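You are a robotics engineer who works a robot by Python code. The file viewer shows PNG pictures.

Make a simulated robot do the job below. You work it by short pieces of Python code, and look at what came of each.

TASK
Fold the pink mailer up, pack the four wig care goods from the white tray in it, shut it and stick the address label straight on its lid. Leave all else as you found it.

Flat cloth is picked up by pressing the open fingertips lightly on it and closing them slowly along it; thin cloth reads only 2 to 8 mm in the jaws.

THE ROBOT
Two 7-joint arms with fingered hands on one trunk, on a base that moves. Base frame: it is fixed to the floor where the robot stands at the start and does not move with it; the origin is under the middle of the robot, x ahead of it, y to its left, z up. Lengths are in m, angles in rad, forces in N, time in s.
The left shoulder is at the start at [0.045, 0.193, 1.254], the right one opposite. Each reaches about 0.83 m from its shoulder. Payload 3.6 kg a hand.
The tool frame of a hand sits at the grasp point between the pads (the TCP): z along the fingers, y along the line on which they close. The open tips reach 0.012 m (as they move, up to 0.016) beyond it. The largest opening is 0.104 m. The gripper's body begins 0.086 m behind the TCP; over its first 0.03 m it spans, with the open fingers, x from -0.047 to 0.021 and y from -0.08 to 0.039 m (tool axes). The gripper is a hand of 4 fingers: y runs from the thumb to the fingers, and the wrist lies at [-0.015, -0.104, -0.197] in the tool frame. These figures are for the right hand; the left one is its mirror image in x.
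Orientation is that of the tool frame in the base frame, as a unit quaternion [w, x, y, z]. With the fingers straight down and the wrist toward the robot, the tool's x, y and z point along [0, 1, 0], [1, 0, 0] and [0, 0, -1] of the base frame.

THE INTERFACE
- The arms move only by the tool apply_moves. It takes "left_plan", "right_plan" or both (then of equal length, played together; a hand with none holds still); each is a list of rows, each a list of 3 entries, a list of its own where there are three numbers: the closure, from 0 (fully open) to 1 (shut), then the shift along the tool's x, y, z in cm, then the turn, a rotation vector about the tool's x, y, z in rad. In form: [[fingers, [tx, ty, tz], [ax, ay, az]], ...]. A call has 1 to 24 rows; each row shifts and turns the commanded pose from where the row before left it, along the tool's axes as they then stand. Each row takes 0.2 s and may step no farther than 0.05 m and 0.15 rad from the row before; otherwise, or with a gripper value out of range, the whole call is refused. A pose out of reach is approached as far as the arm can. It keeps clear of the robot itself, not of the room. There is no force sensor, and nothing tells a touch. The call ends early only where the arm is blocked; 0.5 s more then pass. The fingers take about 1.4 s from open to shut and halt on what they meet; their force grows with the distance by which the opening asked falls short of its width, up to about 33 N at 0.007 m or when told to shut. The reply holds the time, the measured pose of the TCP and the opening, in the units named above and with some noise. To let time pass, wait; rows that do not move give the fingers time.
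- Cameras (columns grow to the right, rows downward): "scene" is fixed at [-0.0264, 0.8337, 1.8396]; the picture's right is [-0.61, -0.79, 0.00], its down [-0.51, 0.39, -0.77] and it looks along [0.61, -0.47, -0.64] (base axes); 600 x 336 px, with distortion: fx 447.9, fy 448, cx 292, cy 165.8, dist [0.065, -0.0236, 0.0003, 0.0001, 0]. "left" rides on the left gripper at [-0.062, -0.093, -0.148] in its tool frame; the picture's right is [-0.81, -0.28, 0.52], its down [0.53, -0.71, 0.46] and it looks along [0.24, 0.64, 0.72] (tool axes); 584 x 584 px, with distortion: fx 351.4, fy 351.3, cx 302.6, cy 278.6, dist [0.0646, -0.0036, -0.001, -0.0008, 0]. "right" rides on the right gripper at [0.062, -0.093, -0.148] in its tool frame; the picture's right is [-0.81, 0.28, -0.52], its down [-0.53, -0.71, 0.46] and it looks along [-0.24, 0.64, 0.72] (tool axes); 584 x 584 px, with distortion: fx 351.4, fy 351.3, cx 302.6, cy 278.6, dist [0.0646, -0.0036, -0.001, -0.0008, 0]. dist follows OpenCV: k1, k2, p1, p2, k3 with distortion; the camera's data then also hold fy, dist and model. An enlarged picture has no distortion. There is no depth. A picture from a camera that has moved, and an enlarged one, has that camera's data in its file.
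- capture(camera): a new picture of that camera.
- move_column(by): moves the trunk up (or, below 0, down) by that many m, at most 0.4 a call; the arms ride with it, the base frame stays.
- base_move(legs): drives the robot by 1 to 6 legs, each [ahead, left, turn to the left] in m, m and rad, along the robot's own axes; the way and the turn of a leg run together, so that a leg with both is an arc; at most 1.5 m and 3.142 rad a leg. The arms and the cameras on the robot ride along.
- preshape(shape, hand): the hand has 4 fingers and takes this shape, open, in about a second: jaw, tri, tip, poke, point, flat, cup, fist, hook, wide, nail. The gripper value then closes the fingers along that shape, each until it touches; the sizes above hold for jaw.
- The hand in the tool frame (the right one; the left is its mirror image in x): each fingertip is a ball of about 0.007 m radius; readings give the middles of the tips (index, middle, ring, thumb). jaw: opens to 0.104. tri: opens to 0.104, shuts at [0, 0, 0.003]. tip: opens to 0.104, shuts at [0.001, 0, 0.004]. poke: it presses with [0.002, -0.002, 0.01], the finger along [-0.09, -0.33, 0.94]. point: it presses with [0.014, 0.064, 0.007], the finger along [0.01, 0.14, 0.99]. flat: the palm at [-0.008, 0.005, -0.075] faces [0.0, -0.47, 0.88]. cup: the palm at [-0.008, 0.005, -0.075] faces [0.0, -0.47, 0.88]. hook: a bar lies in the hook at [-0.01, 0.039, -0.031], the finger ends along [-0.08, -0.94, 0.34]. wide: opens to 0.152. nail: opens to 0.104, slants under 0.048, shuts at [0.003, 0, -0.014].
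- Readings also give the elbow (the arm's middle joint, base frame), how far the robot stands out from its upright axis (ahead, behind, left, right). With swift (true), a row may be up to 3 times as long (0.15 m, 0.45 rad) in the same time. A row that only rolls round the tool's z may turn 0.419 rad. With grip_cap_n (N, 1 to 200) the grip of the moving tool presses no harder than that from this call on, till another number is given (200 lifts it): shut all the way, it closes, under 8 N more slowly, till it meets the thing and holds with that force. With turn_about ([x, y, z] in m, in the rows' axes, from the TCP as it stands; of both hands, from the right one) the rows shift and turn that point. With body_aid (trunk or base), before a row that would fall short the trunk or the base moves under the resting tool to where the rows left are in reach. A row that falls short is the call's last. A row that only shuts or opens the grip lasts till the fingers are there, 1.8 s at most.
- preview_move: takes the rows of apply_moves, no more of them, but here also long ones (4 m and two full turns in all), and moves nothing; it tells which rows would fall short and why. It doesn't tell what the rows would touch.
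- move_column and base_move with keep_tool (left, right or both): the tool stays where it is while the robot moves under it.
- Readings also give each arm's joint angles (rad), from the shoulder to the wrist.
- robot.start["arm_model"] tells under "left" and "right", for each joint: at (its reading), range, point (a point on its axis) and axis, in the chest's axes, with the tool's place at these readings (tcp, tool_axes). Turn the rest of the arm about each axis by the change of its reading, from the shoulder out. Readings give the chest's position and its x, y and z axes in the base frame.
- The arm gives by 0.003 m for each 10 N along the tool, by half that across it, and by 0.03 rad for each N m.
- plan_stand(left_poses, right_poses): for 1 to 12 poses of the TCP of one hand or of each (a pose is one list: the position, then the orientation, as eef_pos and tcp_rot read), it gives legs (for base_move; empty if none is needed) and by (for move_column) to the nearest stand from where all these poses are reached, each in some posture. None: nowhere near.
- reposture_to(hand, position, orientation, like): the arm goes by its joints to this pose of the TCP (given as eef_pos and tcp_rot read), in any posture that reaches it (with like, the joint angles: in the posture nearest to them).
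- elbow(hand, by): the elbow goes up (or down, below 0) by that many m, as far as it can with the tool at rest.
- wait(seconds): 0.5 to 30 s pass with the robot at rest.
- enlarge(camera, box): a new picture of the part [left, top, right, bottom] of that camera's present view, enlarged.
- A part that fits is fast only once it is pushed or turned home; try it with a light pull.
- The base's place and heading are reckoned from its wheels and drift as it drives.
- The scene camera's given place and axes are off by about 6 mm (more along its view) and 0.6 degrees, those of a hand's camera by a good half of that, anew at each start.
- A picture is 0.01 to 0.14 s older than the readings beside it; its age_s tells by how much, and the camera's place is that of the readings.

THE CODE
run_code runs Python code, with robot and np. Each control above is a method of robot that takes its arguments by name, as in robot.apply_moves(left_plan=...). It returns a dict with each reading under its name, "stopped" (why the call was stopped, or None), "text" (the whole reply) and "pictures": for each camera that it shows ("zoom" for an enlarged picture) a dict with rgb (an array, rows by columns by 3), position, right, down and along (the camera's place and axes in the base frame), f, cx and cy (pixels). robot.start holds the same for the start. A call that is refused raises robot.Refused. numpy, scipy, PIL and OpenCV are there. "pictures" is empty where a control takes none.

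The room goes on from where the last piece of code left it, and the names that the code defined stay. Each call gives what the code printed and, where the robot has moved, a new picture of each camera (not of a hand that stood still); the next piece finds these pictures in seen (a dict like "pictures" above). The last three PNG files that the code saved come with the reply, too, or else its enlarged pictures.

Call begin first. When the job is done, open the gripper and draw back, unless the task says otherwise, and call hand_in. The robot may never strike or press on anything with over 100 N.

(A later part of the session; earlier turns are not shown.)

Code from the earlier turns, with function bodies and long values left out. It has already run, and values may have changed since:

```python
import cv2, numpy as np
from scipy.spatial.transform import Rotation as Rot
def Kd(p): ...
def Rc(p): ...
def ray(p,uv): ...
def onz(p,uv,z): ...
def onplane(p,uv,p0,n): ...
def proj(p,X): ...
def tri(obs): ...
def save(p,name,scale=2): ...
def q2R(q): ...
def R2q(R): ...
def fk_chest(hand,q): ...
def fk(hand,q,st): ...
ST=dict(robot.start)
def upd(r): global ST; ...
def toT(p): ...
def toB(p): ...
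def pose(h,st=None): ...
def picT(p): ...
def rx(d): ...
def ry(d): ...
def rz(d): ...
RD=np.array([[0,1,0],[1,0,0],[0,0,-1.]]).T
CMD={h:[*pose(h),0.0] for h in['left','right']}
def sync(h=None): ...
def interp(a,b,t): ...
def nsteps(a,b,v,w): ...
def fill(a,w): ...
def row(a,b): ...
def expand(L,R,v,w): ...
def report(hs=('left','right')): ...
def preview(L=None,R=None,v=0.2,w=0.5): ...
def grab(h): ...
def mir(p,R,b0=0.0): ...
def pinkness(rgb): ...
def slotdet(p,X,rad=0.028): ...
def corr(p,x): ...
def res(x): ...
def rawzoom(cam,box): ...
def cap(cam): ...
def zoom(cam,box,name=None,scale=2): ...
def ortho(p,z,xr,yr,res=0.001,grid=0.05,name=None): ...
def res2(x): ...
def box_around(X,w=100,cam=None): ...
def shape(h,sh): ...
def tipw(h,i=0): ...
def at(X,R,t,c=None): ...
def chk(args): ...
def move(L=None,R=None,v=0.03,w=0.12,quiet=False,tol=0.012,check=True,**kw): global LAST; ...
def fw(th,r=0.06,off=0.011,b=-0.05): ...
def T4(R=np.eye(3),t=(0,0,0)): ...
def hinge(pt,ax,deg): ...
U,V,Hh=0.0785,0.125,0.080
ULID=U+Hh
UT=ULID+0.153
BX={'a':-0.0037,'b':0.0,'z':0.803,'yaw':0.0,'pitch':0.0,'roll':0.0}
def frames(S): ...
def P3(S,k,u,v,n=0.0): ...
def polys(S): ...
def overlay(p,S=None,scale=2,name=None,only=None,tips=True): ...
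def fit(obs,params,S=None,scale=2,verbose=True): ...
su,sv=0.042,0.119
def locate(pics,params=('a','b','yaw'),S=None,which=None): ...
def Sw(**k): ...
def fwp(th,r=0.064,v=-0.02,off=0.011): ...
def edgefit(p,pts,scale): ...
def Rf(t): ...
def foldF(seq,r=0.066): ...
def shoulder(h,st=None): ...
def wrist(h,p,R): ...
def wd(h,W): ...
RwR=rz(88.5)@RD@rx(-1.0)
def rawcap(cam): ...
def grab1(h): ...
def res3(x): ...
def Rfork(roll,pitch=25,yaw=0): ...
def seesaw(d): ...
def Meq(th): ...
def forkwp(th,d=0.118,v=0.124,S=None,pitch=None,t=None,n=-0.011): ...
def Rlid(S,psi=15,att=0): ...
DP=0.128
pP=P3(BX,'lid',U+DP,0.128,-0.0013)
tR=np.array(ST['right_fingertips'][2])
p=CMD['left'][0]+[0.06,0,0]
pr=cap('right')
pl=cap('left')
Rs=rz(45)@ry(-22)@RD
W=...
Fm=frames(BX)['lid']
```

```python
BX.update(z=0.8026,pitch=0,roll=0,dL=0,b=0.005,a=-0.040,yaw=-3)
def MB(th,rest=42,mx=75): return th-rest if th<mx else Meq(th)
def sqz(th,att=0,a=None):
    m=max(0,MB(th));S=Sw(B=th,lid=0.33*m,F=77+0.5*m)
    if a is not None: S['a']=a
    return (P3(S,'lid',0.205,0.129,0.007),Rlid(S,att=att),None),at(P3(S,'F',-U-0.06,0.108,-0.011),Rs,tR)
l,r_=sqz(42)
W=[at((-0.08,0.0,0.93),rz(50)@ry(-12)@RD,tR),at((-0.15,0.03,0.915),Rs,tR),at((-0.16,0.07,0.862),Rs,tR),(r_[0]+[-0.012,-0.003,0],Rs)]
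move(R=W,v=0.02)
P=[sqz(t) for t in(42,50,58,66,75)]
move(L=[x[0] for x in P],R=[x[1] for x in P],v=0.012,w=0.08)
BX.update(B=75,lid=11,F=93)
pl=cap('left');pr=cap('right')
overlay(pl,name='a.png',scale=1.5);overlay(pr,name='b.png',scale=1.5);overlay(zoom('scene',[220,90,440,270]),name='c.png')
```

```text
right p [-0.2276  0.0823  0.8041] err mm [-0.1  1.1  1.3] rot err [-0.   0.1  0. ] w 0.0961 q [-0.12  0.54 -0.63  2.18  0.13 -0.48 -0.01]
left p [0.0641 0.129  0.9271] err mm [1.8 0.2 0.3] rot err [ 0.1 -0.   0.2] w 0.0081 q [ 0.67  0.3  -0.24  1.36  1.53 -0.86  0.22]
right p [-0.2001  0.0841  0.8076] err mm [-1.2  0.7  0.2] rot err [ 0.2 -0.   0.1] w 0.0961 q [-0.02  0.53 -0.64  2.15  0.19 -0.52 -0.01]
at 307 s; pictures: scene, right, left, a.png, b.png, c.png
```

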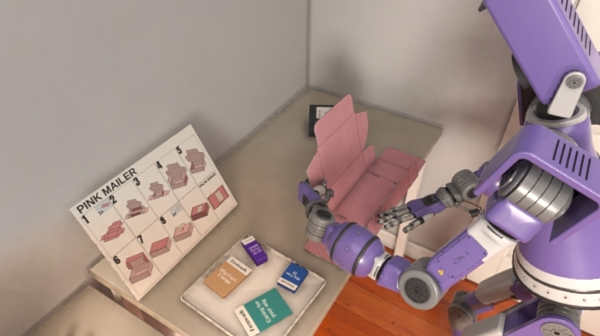

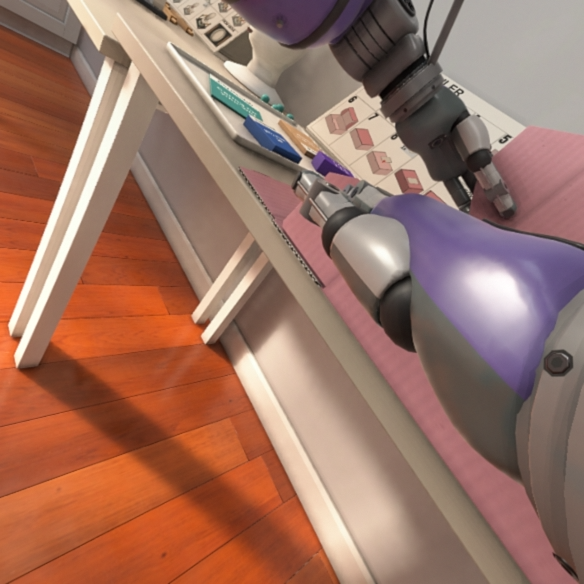

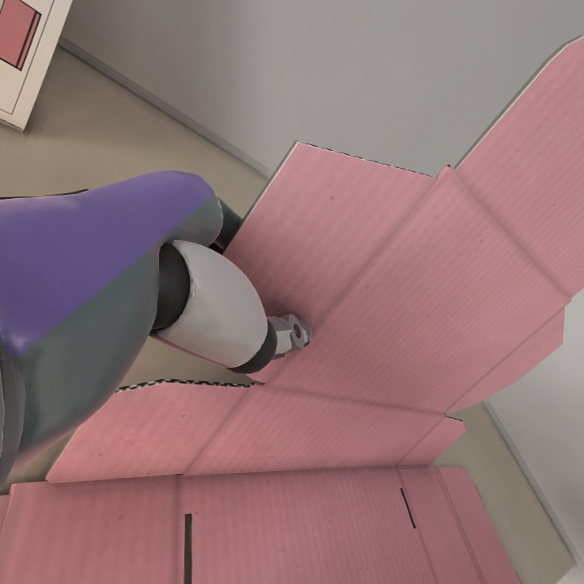

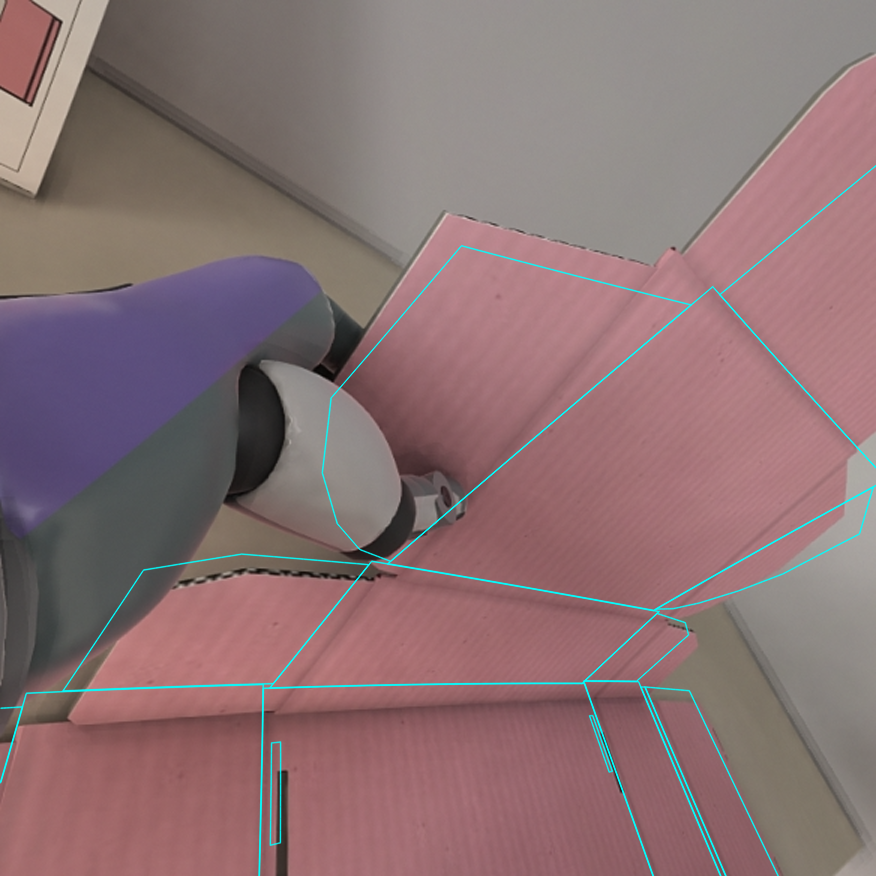

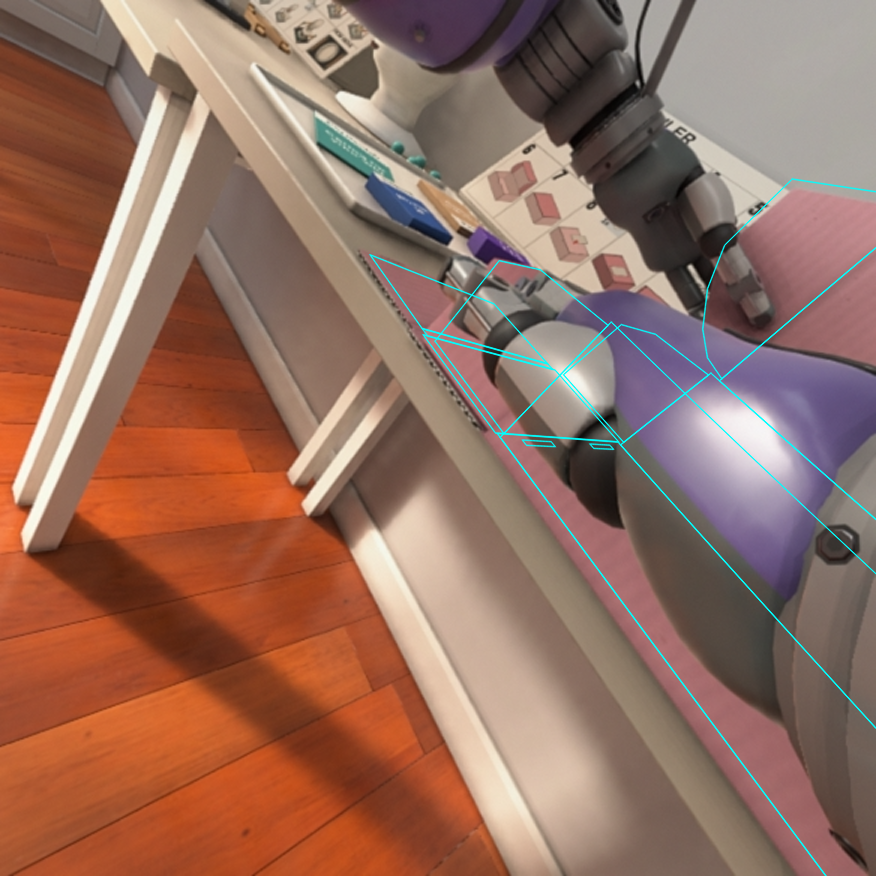

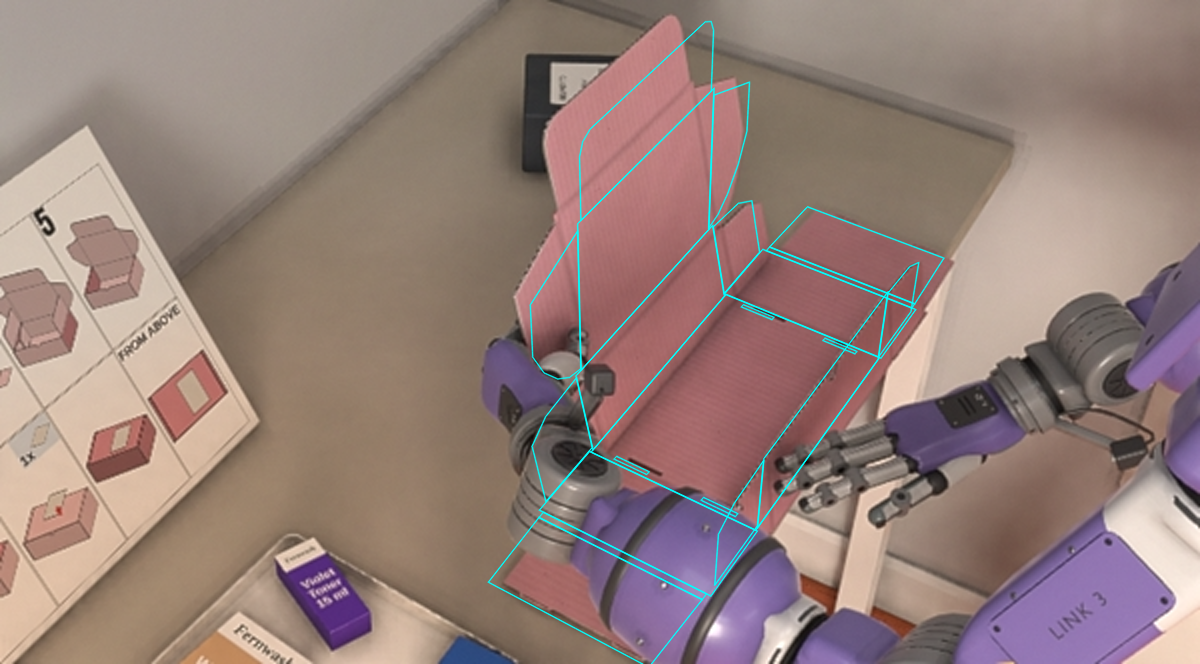

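```python
def fitL(pl,pts,extra=[],params=['a','b','yaw','B','lid']):
    names={'sLB':('base',(su,sv)),'sRB':('base',(su,-sv)),'sLF':('base',(-su,sv)),'sRF':('base',(-su,-sv)),'lidL':('lid',(UT,.114)),'lidR':('lid',(UT,-.114)),'BR':('B',(ULID,-.118)),'BL':('B',(ULID,.118)),'cLB':('base',(U,.123)),'cRB':('base',(U,-.123))}
    fit([(pl,*names[k],v,1) for k,v in pts.items()]+extra,params)
fitL(pl,dict(sRB=(408,508),lidL=(448,168),lidR=(568,300),BR=(445,414),BL=(252,384),cLB=(182,474),cRB=(400,464)))
print(np.linalg.inv(frames(BX)['lid'])@np.r_[pose('left')[0],1])
for F_ in range(90,112,3): print(F_,(np.linalg.inv(frames(Sw(F=F_))['F'])@np.r_[tipw('right',2),1])[:3],(np.linalg.inv(frames(Sw(F=F_))['F'])@np.r_[tipw('right',1),1])[:3])
```

```text
{'a': np.float64(-0.05), 'b': np.float64(0.0028), 'yaw': np.float64(-3.3911), 'B': np.float64(72.2169), 'lid': np.float64(3.7371)} res mm [2.7 4.4 5.1 4.6 3.4 0.5 8.4]
[0.2062 0.1328 0.0083 1.    ]
90 [-0.1426  0.1125  0.0023] [-0.142   0.1332 -0.0076]
93 [-0.1427  0.1125 -0.0011] [-0.1415  0.1332 -0.0109]
96 [-0.1425  0.1125 -0.0044] [-0.1408  0.1332 -0.0142]
99 [-0.1422  0.1125 -0.0078] [-0.14    0.1332 -0.0174]
102 [-0.1417  0.1125 -0.0111] [-0.139   0.1332 -0.0206]
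105 [-0.1411  0.1125 -0.0144] [-0.1379  0.1332 -0.0238]
108 [-0.1402  0.1125 -0.0176] [-0.1365  0.1332 -0.0269]
111 [-0.1392  0.1125 -0.0208] [-0.135   0.1332 -0.0299]
at 307 s; pictures: none, as the robot has not moved
```

```python
def sqz(th,eps,a,F_=101,att=0):
    S=Sw(B=th,lid=eps,F=F_,a=a)
    return (P3(S,'lid',0.205,0.131,0.007),Rlid(S,att=att),None),at(P3(S,'F',-U-0.062,0.110,-0.011),Rs,tR)
print(np.degrees(Rot.from_matrix(Rlid(BX,att=10)@Rlid(BX).T).as_rotvec()),wrist('left',np.zeros(3),Rlid(Sw(B=105,lid=11),att=10)),wrist('left',np.zeros(3),Rlid(Sw(B=105,lid=11),att=-10)))
P=[sqz(80,7,-0.046),sqz(88,9,-0.042),sqz(97,10,-0.038),sqz(105,11,-0.036)]
wd('left',[x[0] for x in P])
move(L=[x[0] for x in P],R=[x[1] for x in P],v=0.012,w=0.08)
BX.update(B=105,lid=11,F=101,a=-0.036)
pl=cap('left');pr=cap('right')
overlay(pl,name='a.png',scale=1.5);overlay(zoom('scene',[220,90,440,270]),name='c.png')
```

```text
[-2.1871  2.7223 -9.3705] [-0.067   0.2131  0.0062] [-0.1263  0.1815 -0.0322]
left wrist [-0.041  0.328  0.97 ] dist 0.494
left wrist [-0.062  0.33   0.951] dist 0.489
left wrist [-0.081  0.331  0.929] dist 0.49
left wrist [-0.095  0.332  0.906] dist 0.495
left p [0.0045 0.1311 0.9213] err mm [ 1.7 -0.6  2.7] rot err [-0.2 -0.4  0.3] w 0.008 q [ 0.44  0.21 -0.09  1.42  1.95 -0.89 -0.67]
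right p [-0.1868  0.0848  0.8097] err mm [-1.4  1.6 -0.1] rot err [ 0.1 -0.1  0.1] w 0.0961 q [ 0.03  0.53 -0.65  2.14  0.22 -0.54 -0.  ]
at 309 s; pictures: scene, right, left, a.png, c.png
```

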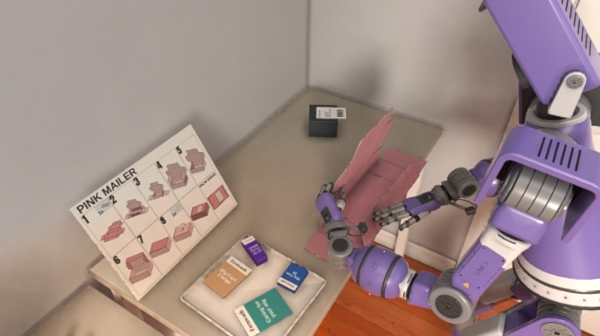

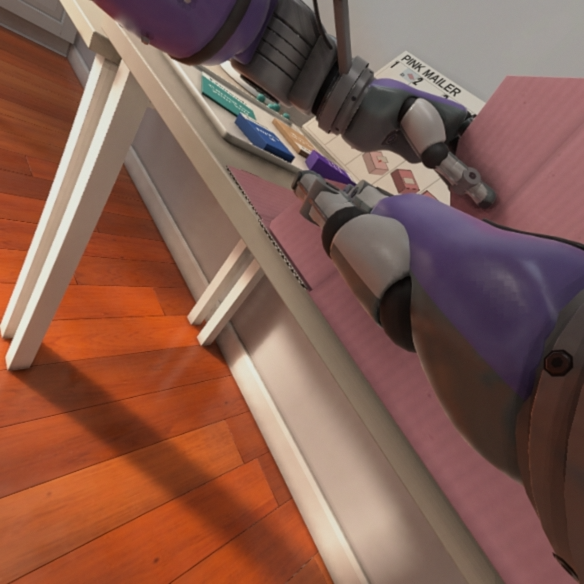

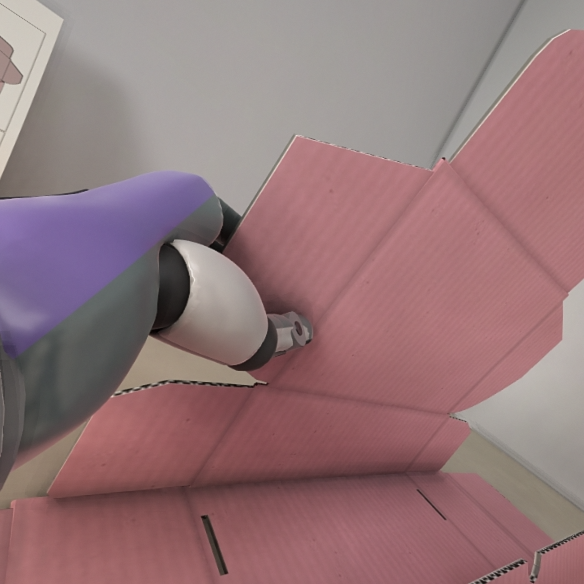

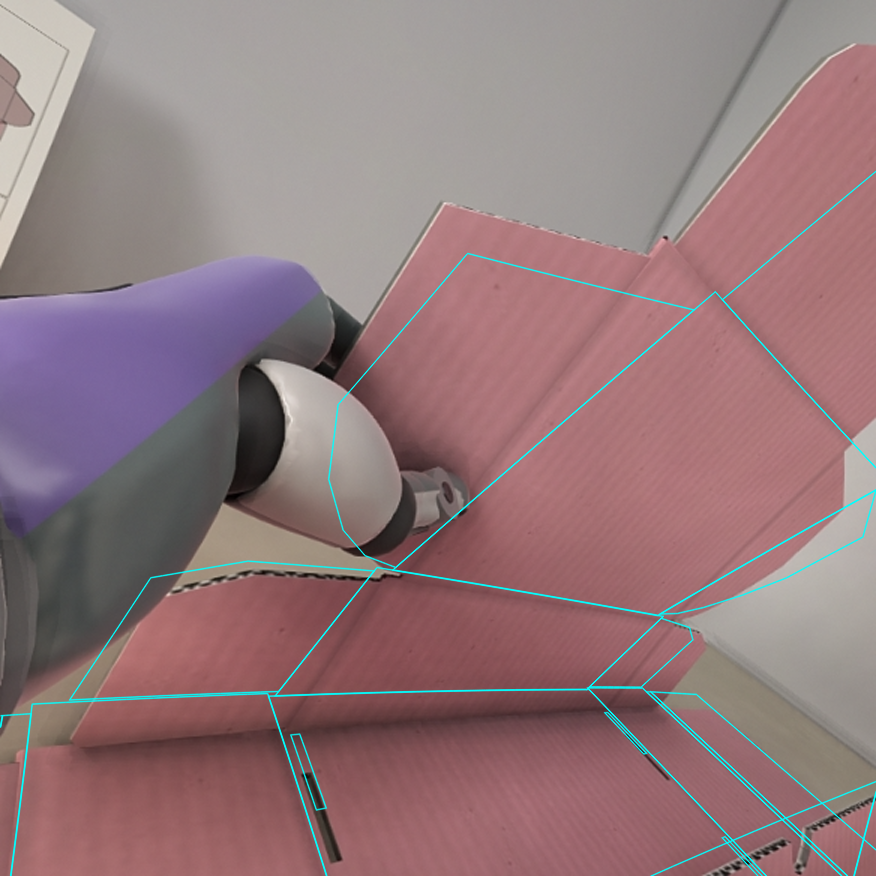

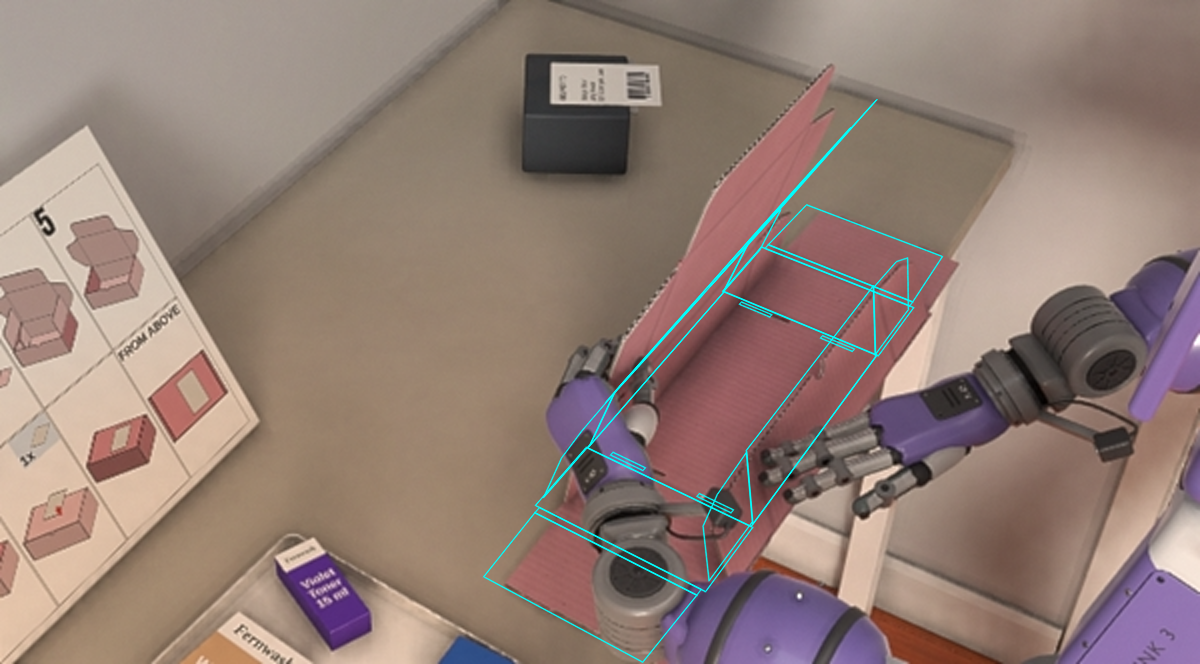

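```python
fitL(pl,dict(sLB=(215,545),sRB=(431,504),lidL=(444,161),lidR=(567,293),BR=(450,415),BL=(254,386),cLB=(190,486),cRB=(408,472)),params=['a','b','yaw','B','lid','z','roll'])
fit([(pl,'F',(-U-Hh,-.010),(537,551),1),(pl,'F',(-U-Hh,.010),(524,561),1)],['F'])
print(np.linalg.inv(frames(BX)['lid'])@np.r_[pose('left')[0],1])
BX.update(z=0.8026,roll=0)
def backwp(th,eps,att,psi,lag=0):
    S=Sw(B=th,lid=eps);R=Rlid(Sw(B=th-lag,lid=eps),psi=psi,att=att)
    return (P3(S,'lid',0.205,0.131,0.008),R,None)
W=[backwp(108,6,7,17),backwp(117,7,14,19),backwp(126,8,21,21,2),backwp(136,8,28,23,4)]
wd('left',W);print(preview(L=W));print(toT(ST['left_elbow']))
print(P3(Sw(B=136,lid=10),'tuck',UT+0.076,0),P3(Sw(B=136,lid=10),'lid',UT,0),wrist('right',*pose('right')))
```

```text
{'a': np.float64(-0.0544), 'b': np.float64(0.0035), 'yaw': np.float64(-3.4745), 'B': np.float64(98.734), 'lid': np.float64(3.6272), 'z': np.float64(0.8027), 'roll': np.float64(-0.3389)} res mm [0.8 1.8 1.3 0.7 0.5 6.3 1.3 3.8]
{'F': np.float64(113.2568)} res mm [0.2 3.1]
[0.2012 0.1302 0.0063 1.    ]
left wrist [-0.098  0.341  0.928] dist 0.479
left wrist [-0.1    0.347  0.925] dist 0.481
left wrist [-0.104  0.35   0.926] dist 0.478
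left wrist [-0.111  0.35   0.926] dist 0.472
every row is in reach
left fingertips at the last pose, as now bent (base frame): [[0.598, 0.092, 0.891], [0.605, 0.103, 0.879], [0.612, 0.117, 0.869], [0.59, 0.1, 0.883]]
[-0.3779  0.3429  0.9518]
[-0.223   0.0138  0.9862] [-0.1601  0.0099  0.9437] [-0.297  -0.047   0.9527]
at 309 s; pictures: scene
```

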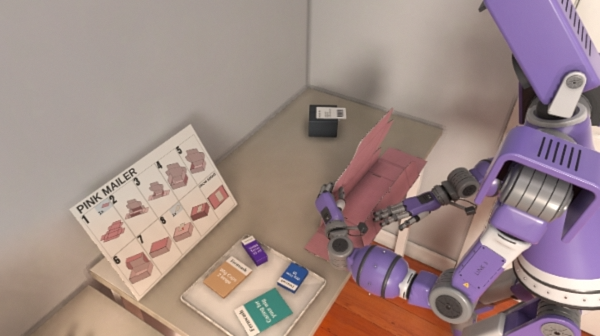

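```python
def backwp(th,eps,att,psi,lag=0):
    S=Sw(B=th,lid=eps);R=Rlid(Sw(B=th-lag,lid=eps),psi=psi,att=att)
    return (P3(S,'lid',0.202,0.131,0.007),R,None)
W=[backwp(108,6,7,17),backwp(117,7,14,19),backwp(126,8,21,21,2),backwp(136,8,28,23,4)]
move(L=W,v=0.012,w=0.08)
BX.update(B=136,lid=8)
pl=cap('left');pr=cap('right')
overlay(pl,name='a.png',scale=1.5);overlay(zoom('scene',[220,90,440,270]),name='c.png')
```

```text
left p [-0.0641  0.137   0.8854] err mm [0.8 1.6 7.3] rot err [-1.3 -0.9  0. ] w 0.0089 q [ 0.4   0.35 -0.17  1.53  1.83 -1.07 -0.92]
at 312 s; pictures: scene, left, a.png, c.png
```

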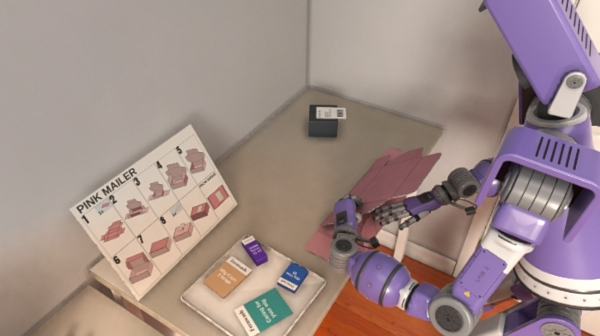

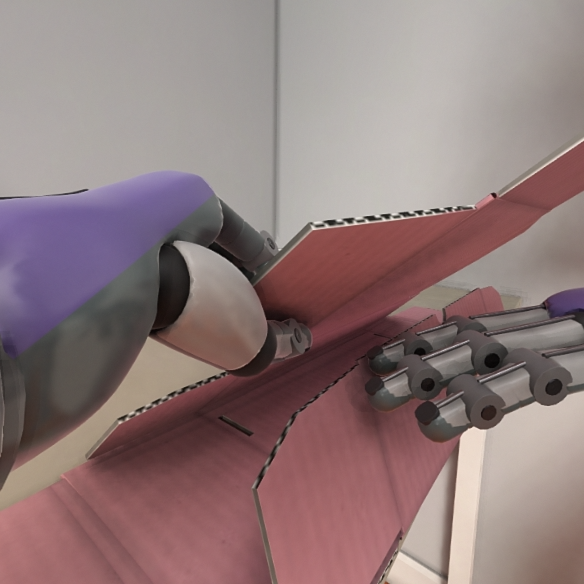

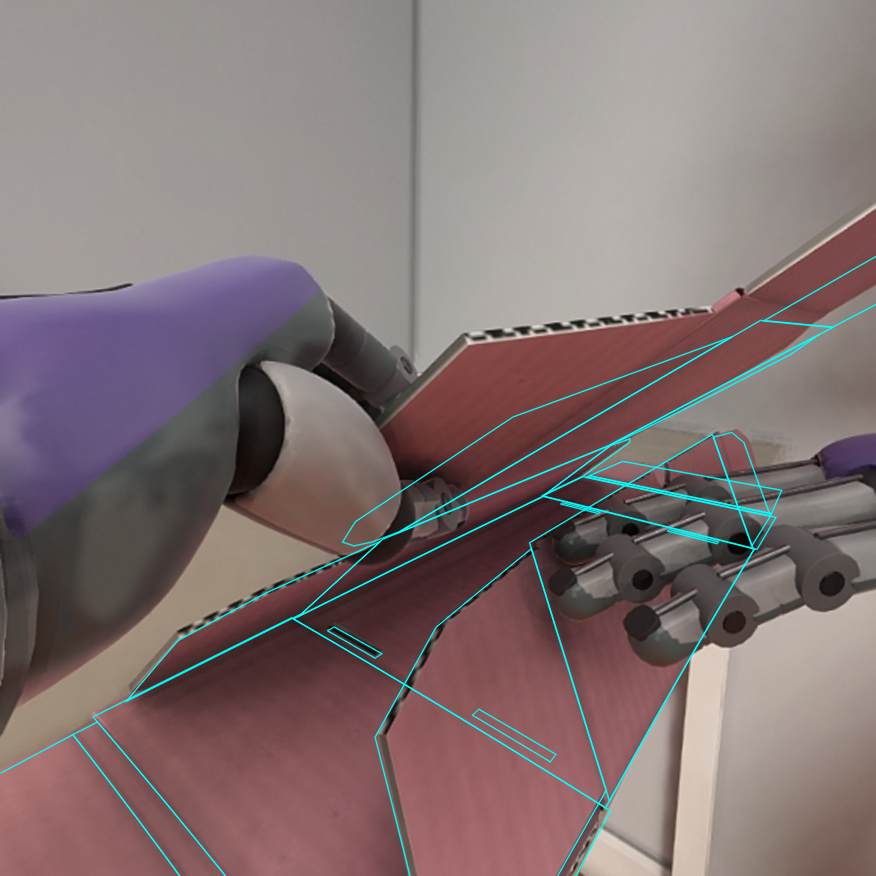

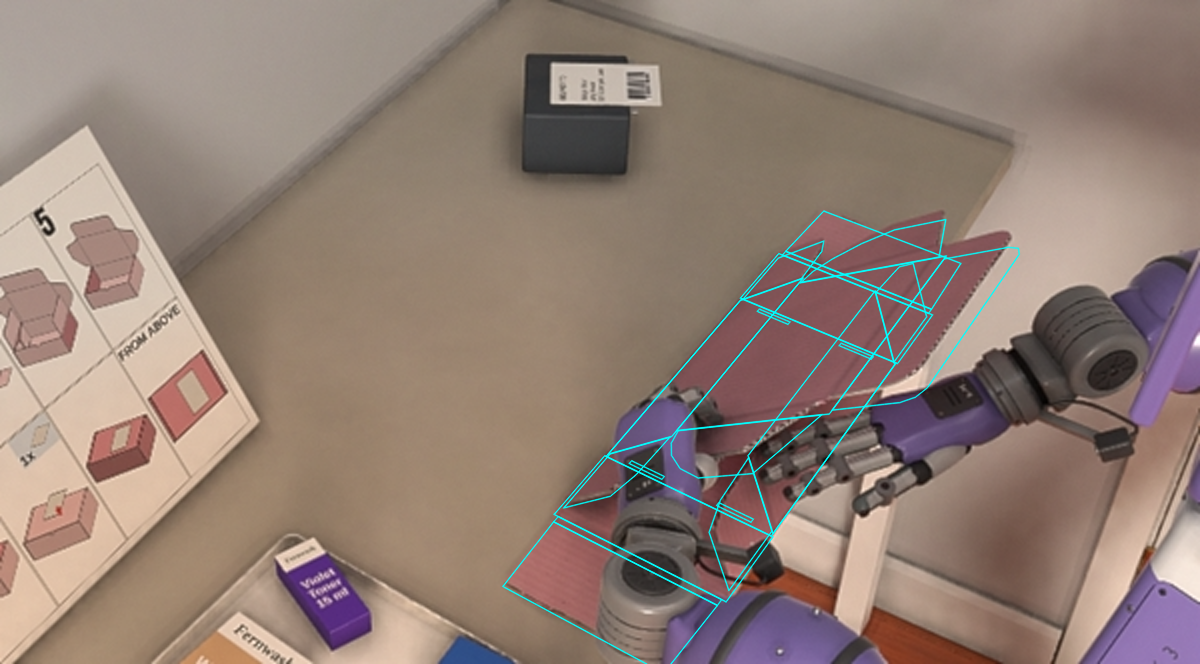

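```python
move(L=[backwp(142,8,30,23,6)],v=0.012,w=0.08)
pl0=cap('left')
move(L=[backwp(130,6,21,21,2),backwp(118,4,12,19),backwp(106,2,5,17),backwp(96,0,0,15)],v=0.012,w=0.08)
move(L=(None,None,0.45))
move(R=at((-0.16,0.08,0.865),Rs,tR),v=0.012)
upd(robot.wait(seconds=1))
BX.update(B=94,lid=0,F=85)
pl=cap('left');pr=cap('right')
overlay(pl0,Sw(B=141,lid=3,F=113),name='b.png',scale=1.5);overlay(pl,name='a.png',scale=1.5);overlay(zoom('scene',[220,90,440,270]),name='c.png')
```

```text
left p [-0.0699  0.1375  0.8762] err mm [2.3 1.6 8.7] rot err [-1.3 -1.5  0. ] w 0.0107 q [ 0.39  0.35 -0.17  1.52  1.83 -1.08 -1.01]
left p [0.0133 0.1299 0.9261] err mm [ 1.3 -0.9  1.4] rot err [-0.4 -0.5 -0.2] w 0.0079 q [ 0.5   0.37 -0.26  1.53  1.74 -0.74 -0.06]
left p [0.0141 0.13   0.9255] err mm [ 2.1 -0.8  0.8] rot err [-0.4  0.  -0.1] w 0.0583 q [ 0.5   0.37 -0.26  1.52  1.74 -0.74 -0.05]
right p [-0.2389  0.0475  0.8103] err mm [-0.2  1.4  1.1] rot err [ 0.1 -0.1  0.1] w 0.0961 q [-0.19  0.65 -0.56  2.23  0.17 -0.4   0.01]
at 320 s; pictures: scene, right, left, b.png, a.png, c.png
```

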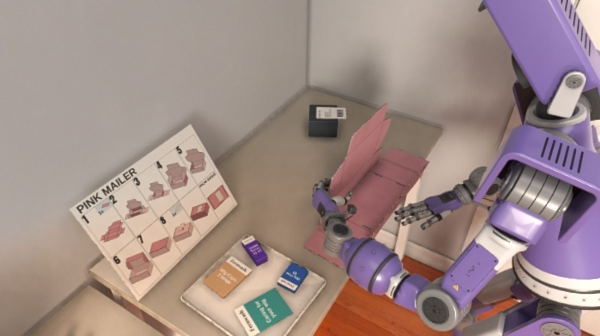

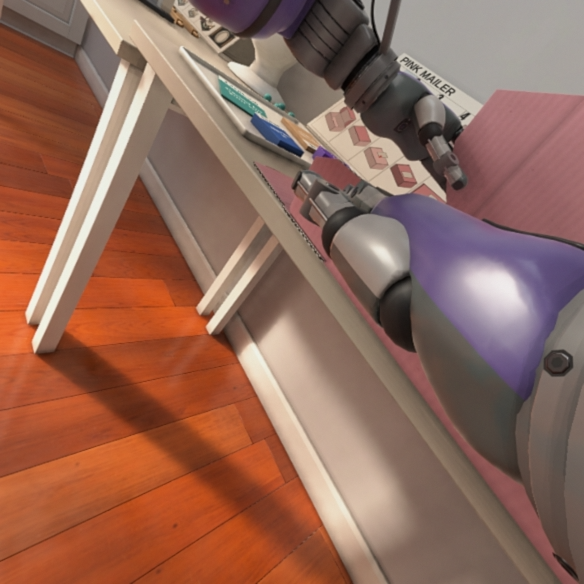

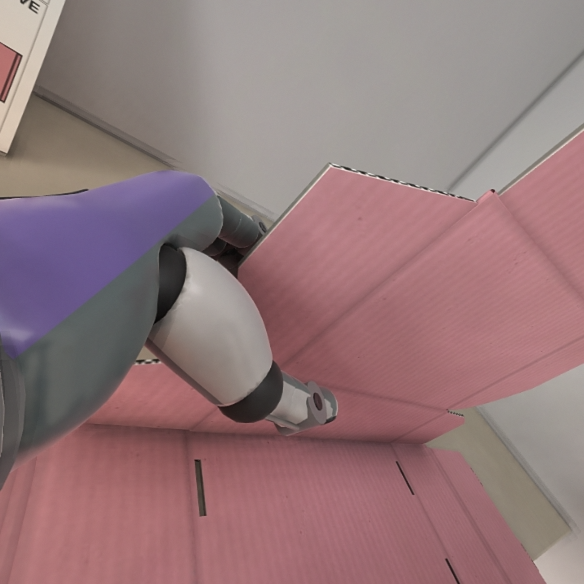

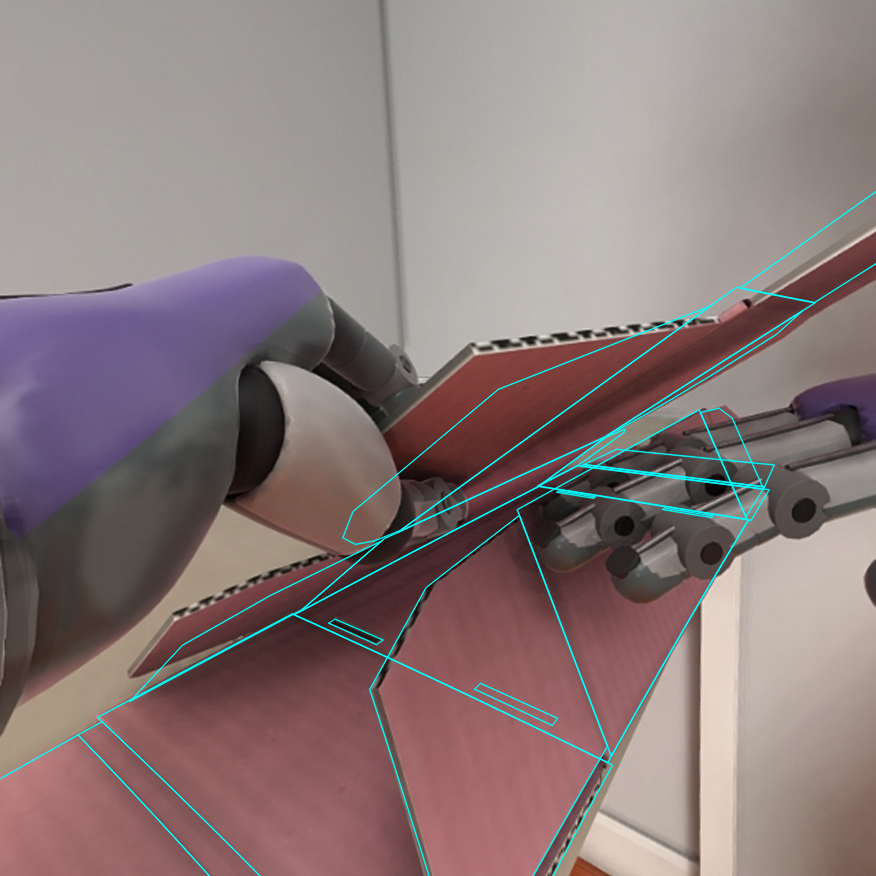

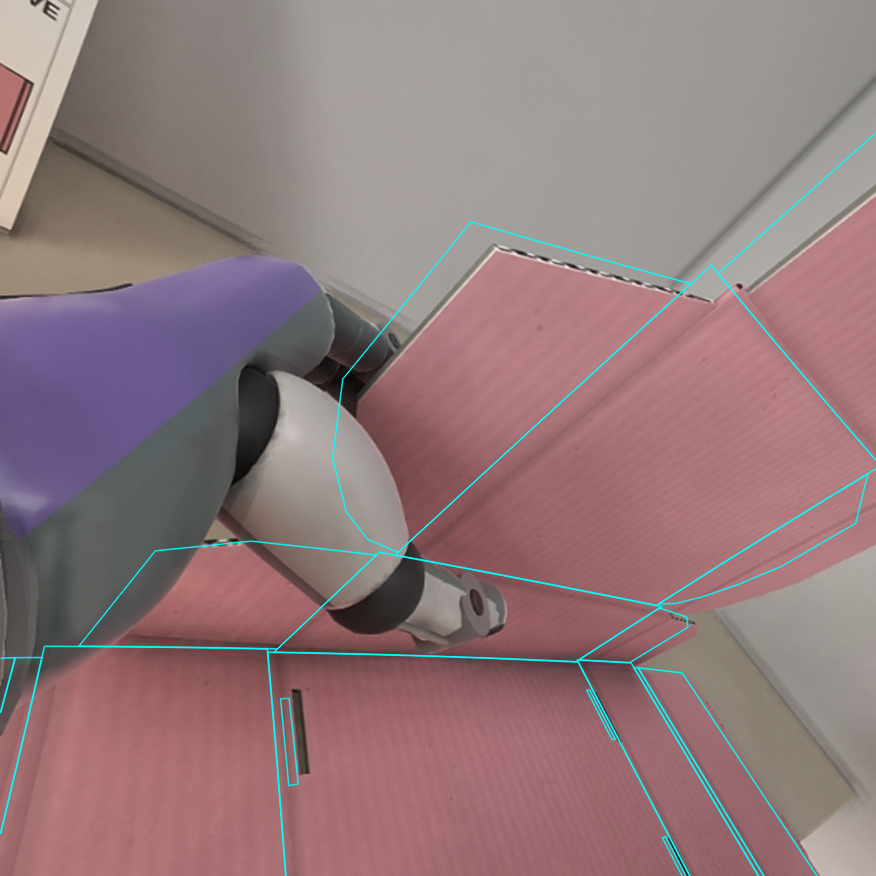

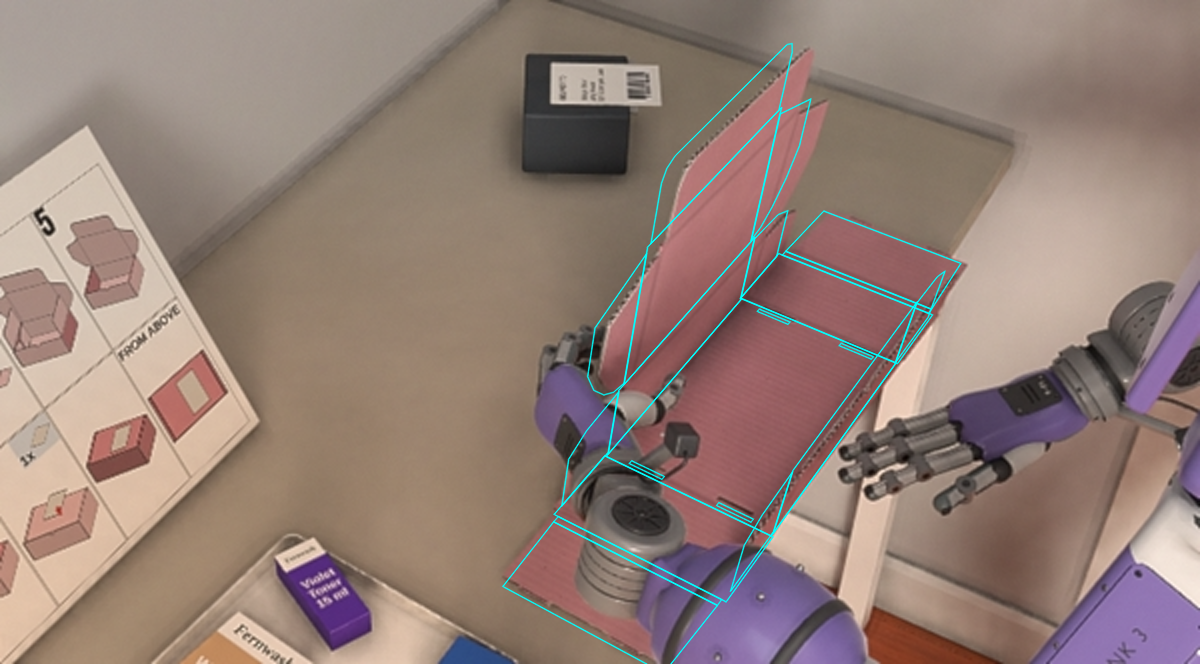

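```python
fitL(pl,dict(sLB=(200,488),sRB=(405,478),lidL=(494,193),BR=(447,410),cLB=(187,432),cRB=(394,443)),extra=[(pl,'dL',(ULID+.121,.185),(331,165),1)])
S=dict(BX)
move(L=(P3(S,'lid',0.205,0.131,0.004),Rlid(S),0.6),v=0.01,quiet=True)
move(L=(None,None,1.0),quiet=True)
S2=Sw(a=-0.015,b=-0.03,yaw=4,B=88,lid=0)
move(L=(P3(S2,'lid',0.205,0.131,0.004)+[0,0,0.002],Rlid(S2)),v=0.008,w=0.03)
move(L=(None,None,0.45),quiet=True)
upd(robot.wait(seconds=0.5))
BX.update(a=-0.017,b=-0.03,yaw=0,B=88,lid=0)
pl=cap('left');pr=cap('right')
overlay(pl,name='a.png',scale=1.5);overlay(zoom('scene',[220,90,440,270]),name='c.png')
```

```text
{'a': np.float64(-0.0553), 'b': np.float64(-0.0014), 'yaw': np.float64(-4.6377), 'B': np.float64(96.7963), 'lid': np.float64(-0.1813)} res mm [0.4 0.8 1.3 1.5 1.9 7.  0.5]
left p [0.0557 0.1051 0.9323] err mm [ 1.1 -1.1  1.1] rot err [ 0.  -0.1 -0. ] w 0.0 q [ 0.6   0.35 -0.38  1.52  1.44 -0.58  0.39]
at 328 s; pictures: scene, left, a.png, c.png
```

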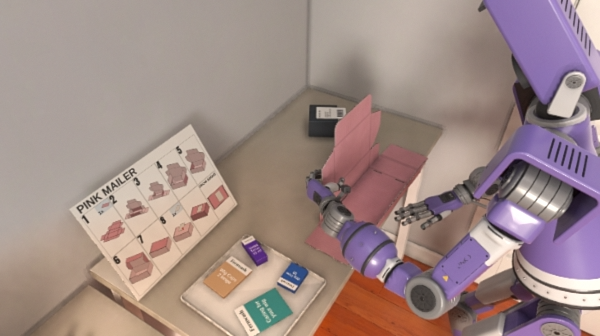

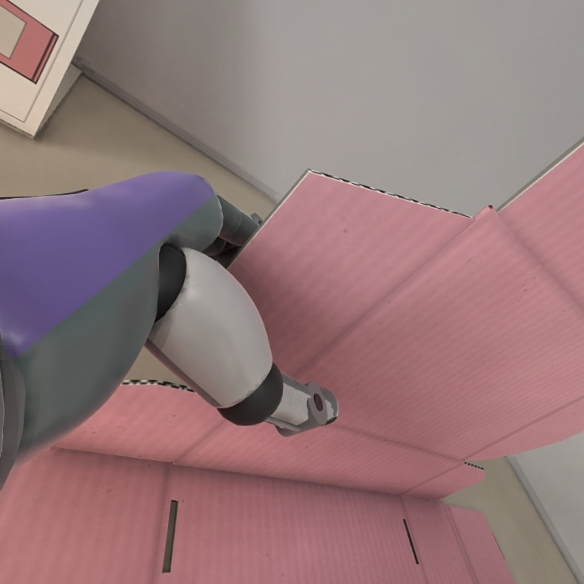

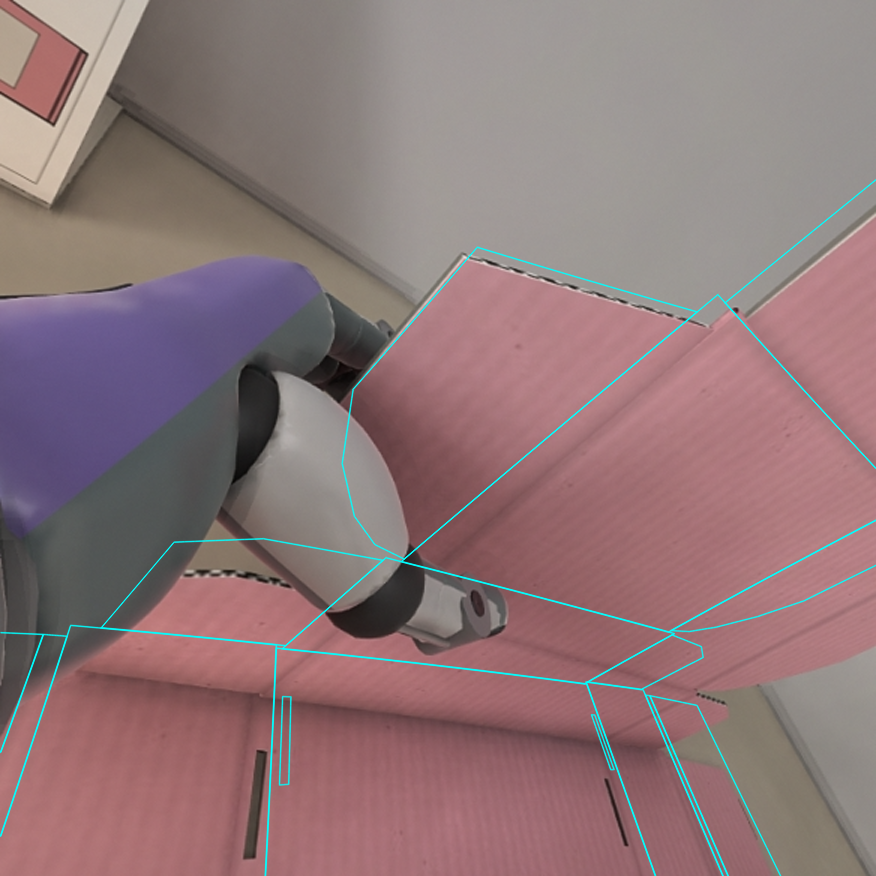

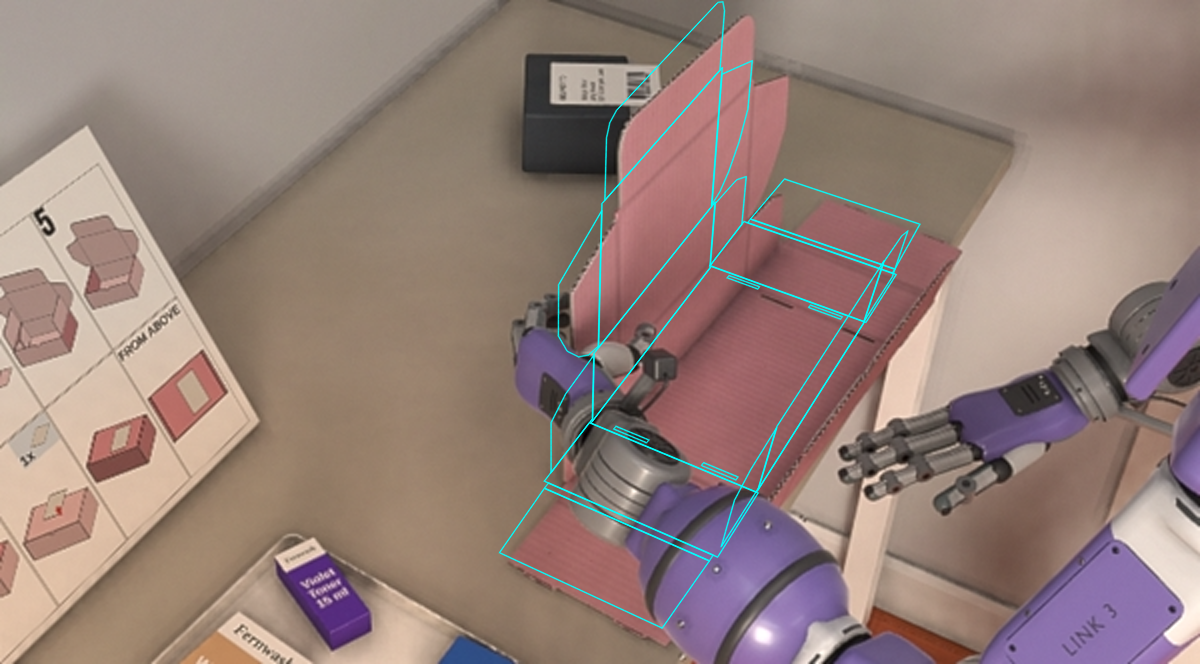

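```python
fitL(pl,dict(sLB=(170,536),sRB=(411,541),lidL=(491,208),BR=(464,461),cLB=(174,463),cRB=(403,494)),extra=[(pl,'dL',(ULID+.121,.185),(308,170),1)])
move(L=[(CMD['left'][0]+[0.0,0.10,0.025],None,None),((-0.03,0.24,1.0),rz(-60)@RD,0.0)],quiet=True)
Rs=rz(10)@ry(-22)@RD
tF=np.array(ST['right_fingertips'][1])
BX['F']=84
c=P3(BX,'F',-U-0.022,-0.06,-0.011);print(c)
W=[at((-0.17,0.02,0.85),rz(30)@ry(-22)@RD,tF),at(c+[-0.015,0,0],Rs,tF)]
move(R=W,v=0.02,quiet=True)
move(R=at(c+[0.03,0,0],Rs,tF),v=0.008)
move(R=at(c+[0.0,0,0.02],Rs,tF),v=0.015,quiet=True)
pl=cap('left');BX.update(a=BX['a']+0.024,yaw=0)
overlay(pl,name='a.png',scale=1.5);overlay(zoom('scene',[220,90,440,270]),name='c.png')
```

```text
{'a': np.float64(-0.0462), 'b': np.float64(-0.0163), 'yaw': np.float64(-3.9086), 'B': np.float64(87.8809), 'lid': np.float64(-2.2461)} res mm [1.3 0.3 0.6 1.  1.  5.1 0.8]
[-0.1418 -0.0699  0.8233]
right p [-0.2034 -0.0736  0.7648] err mm [ 0.   1.4 -0.3] rot err [ 0.1 -0.2  0.2] w 0.0961 q [-0.43  0.23 -0.11  2.08 -0.   -0.26  0.11]
at 337 s; pictures: scene, right, left, a.png, c.png
```

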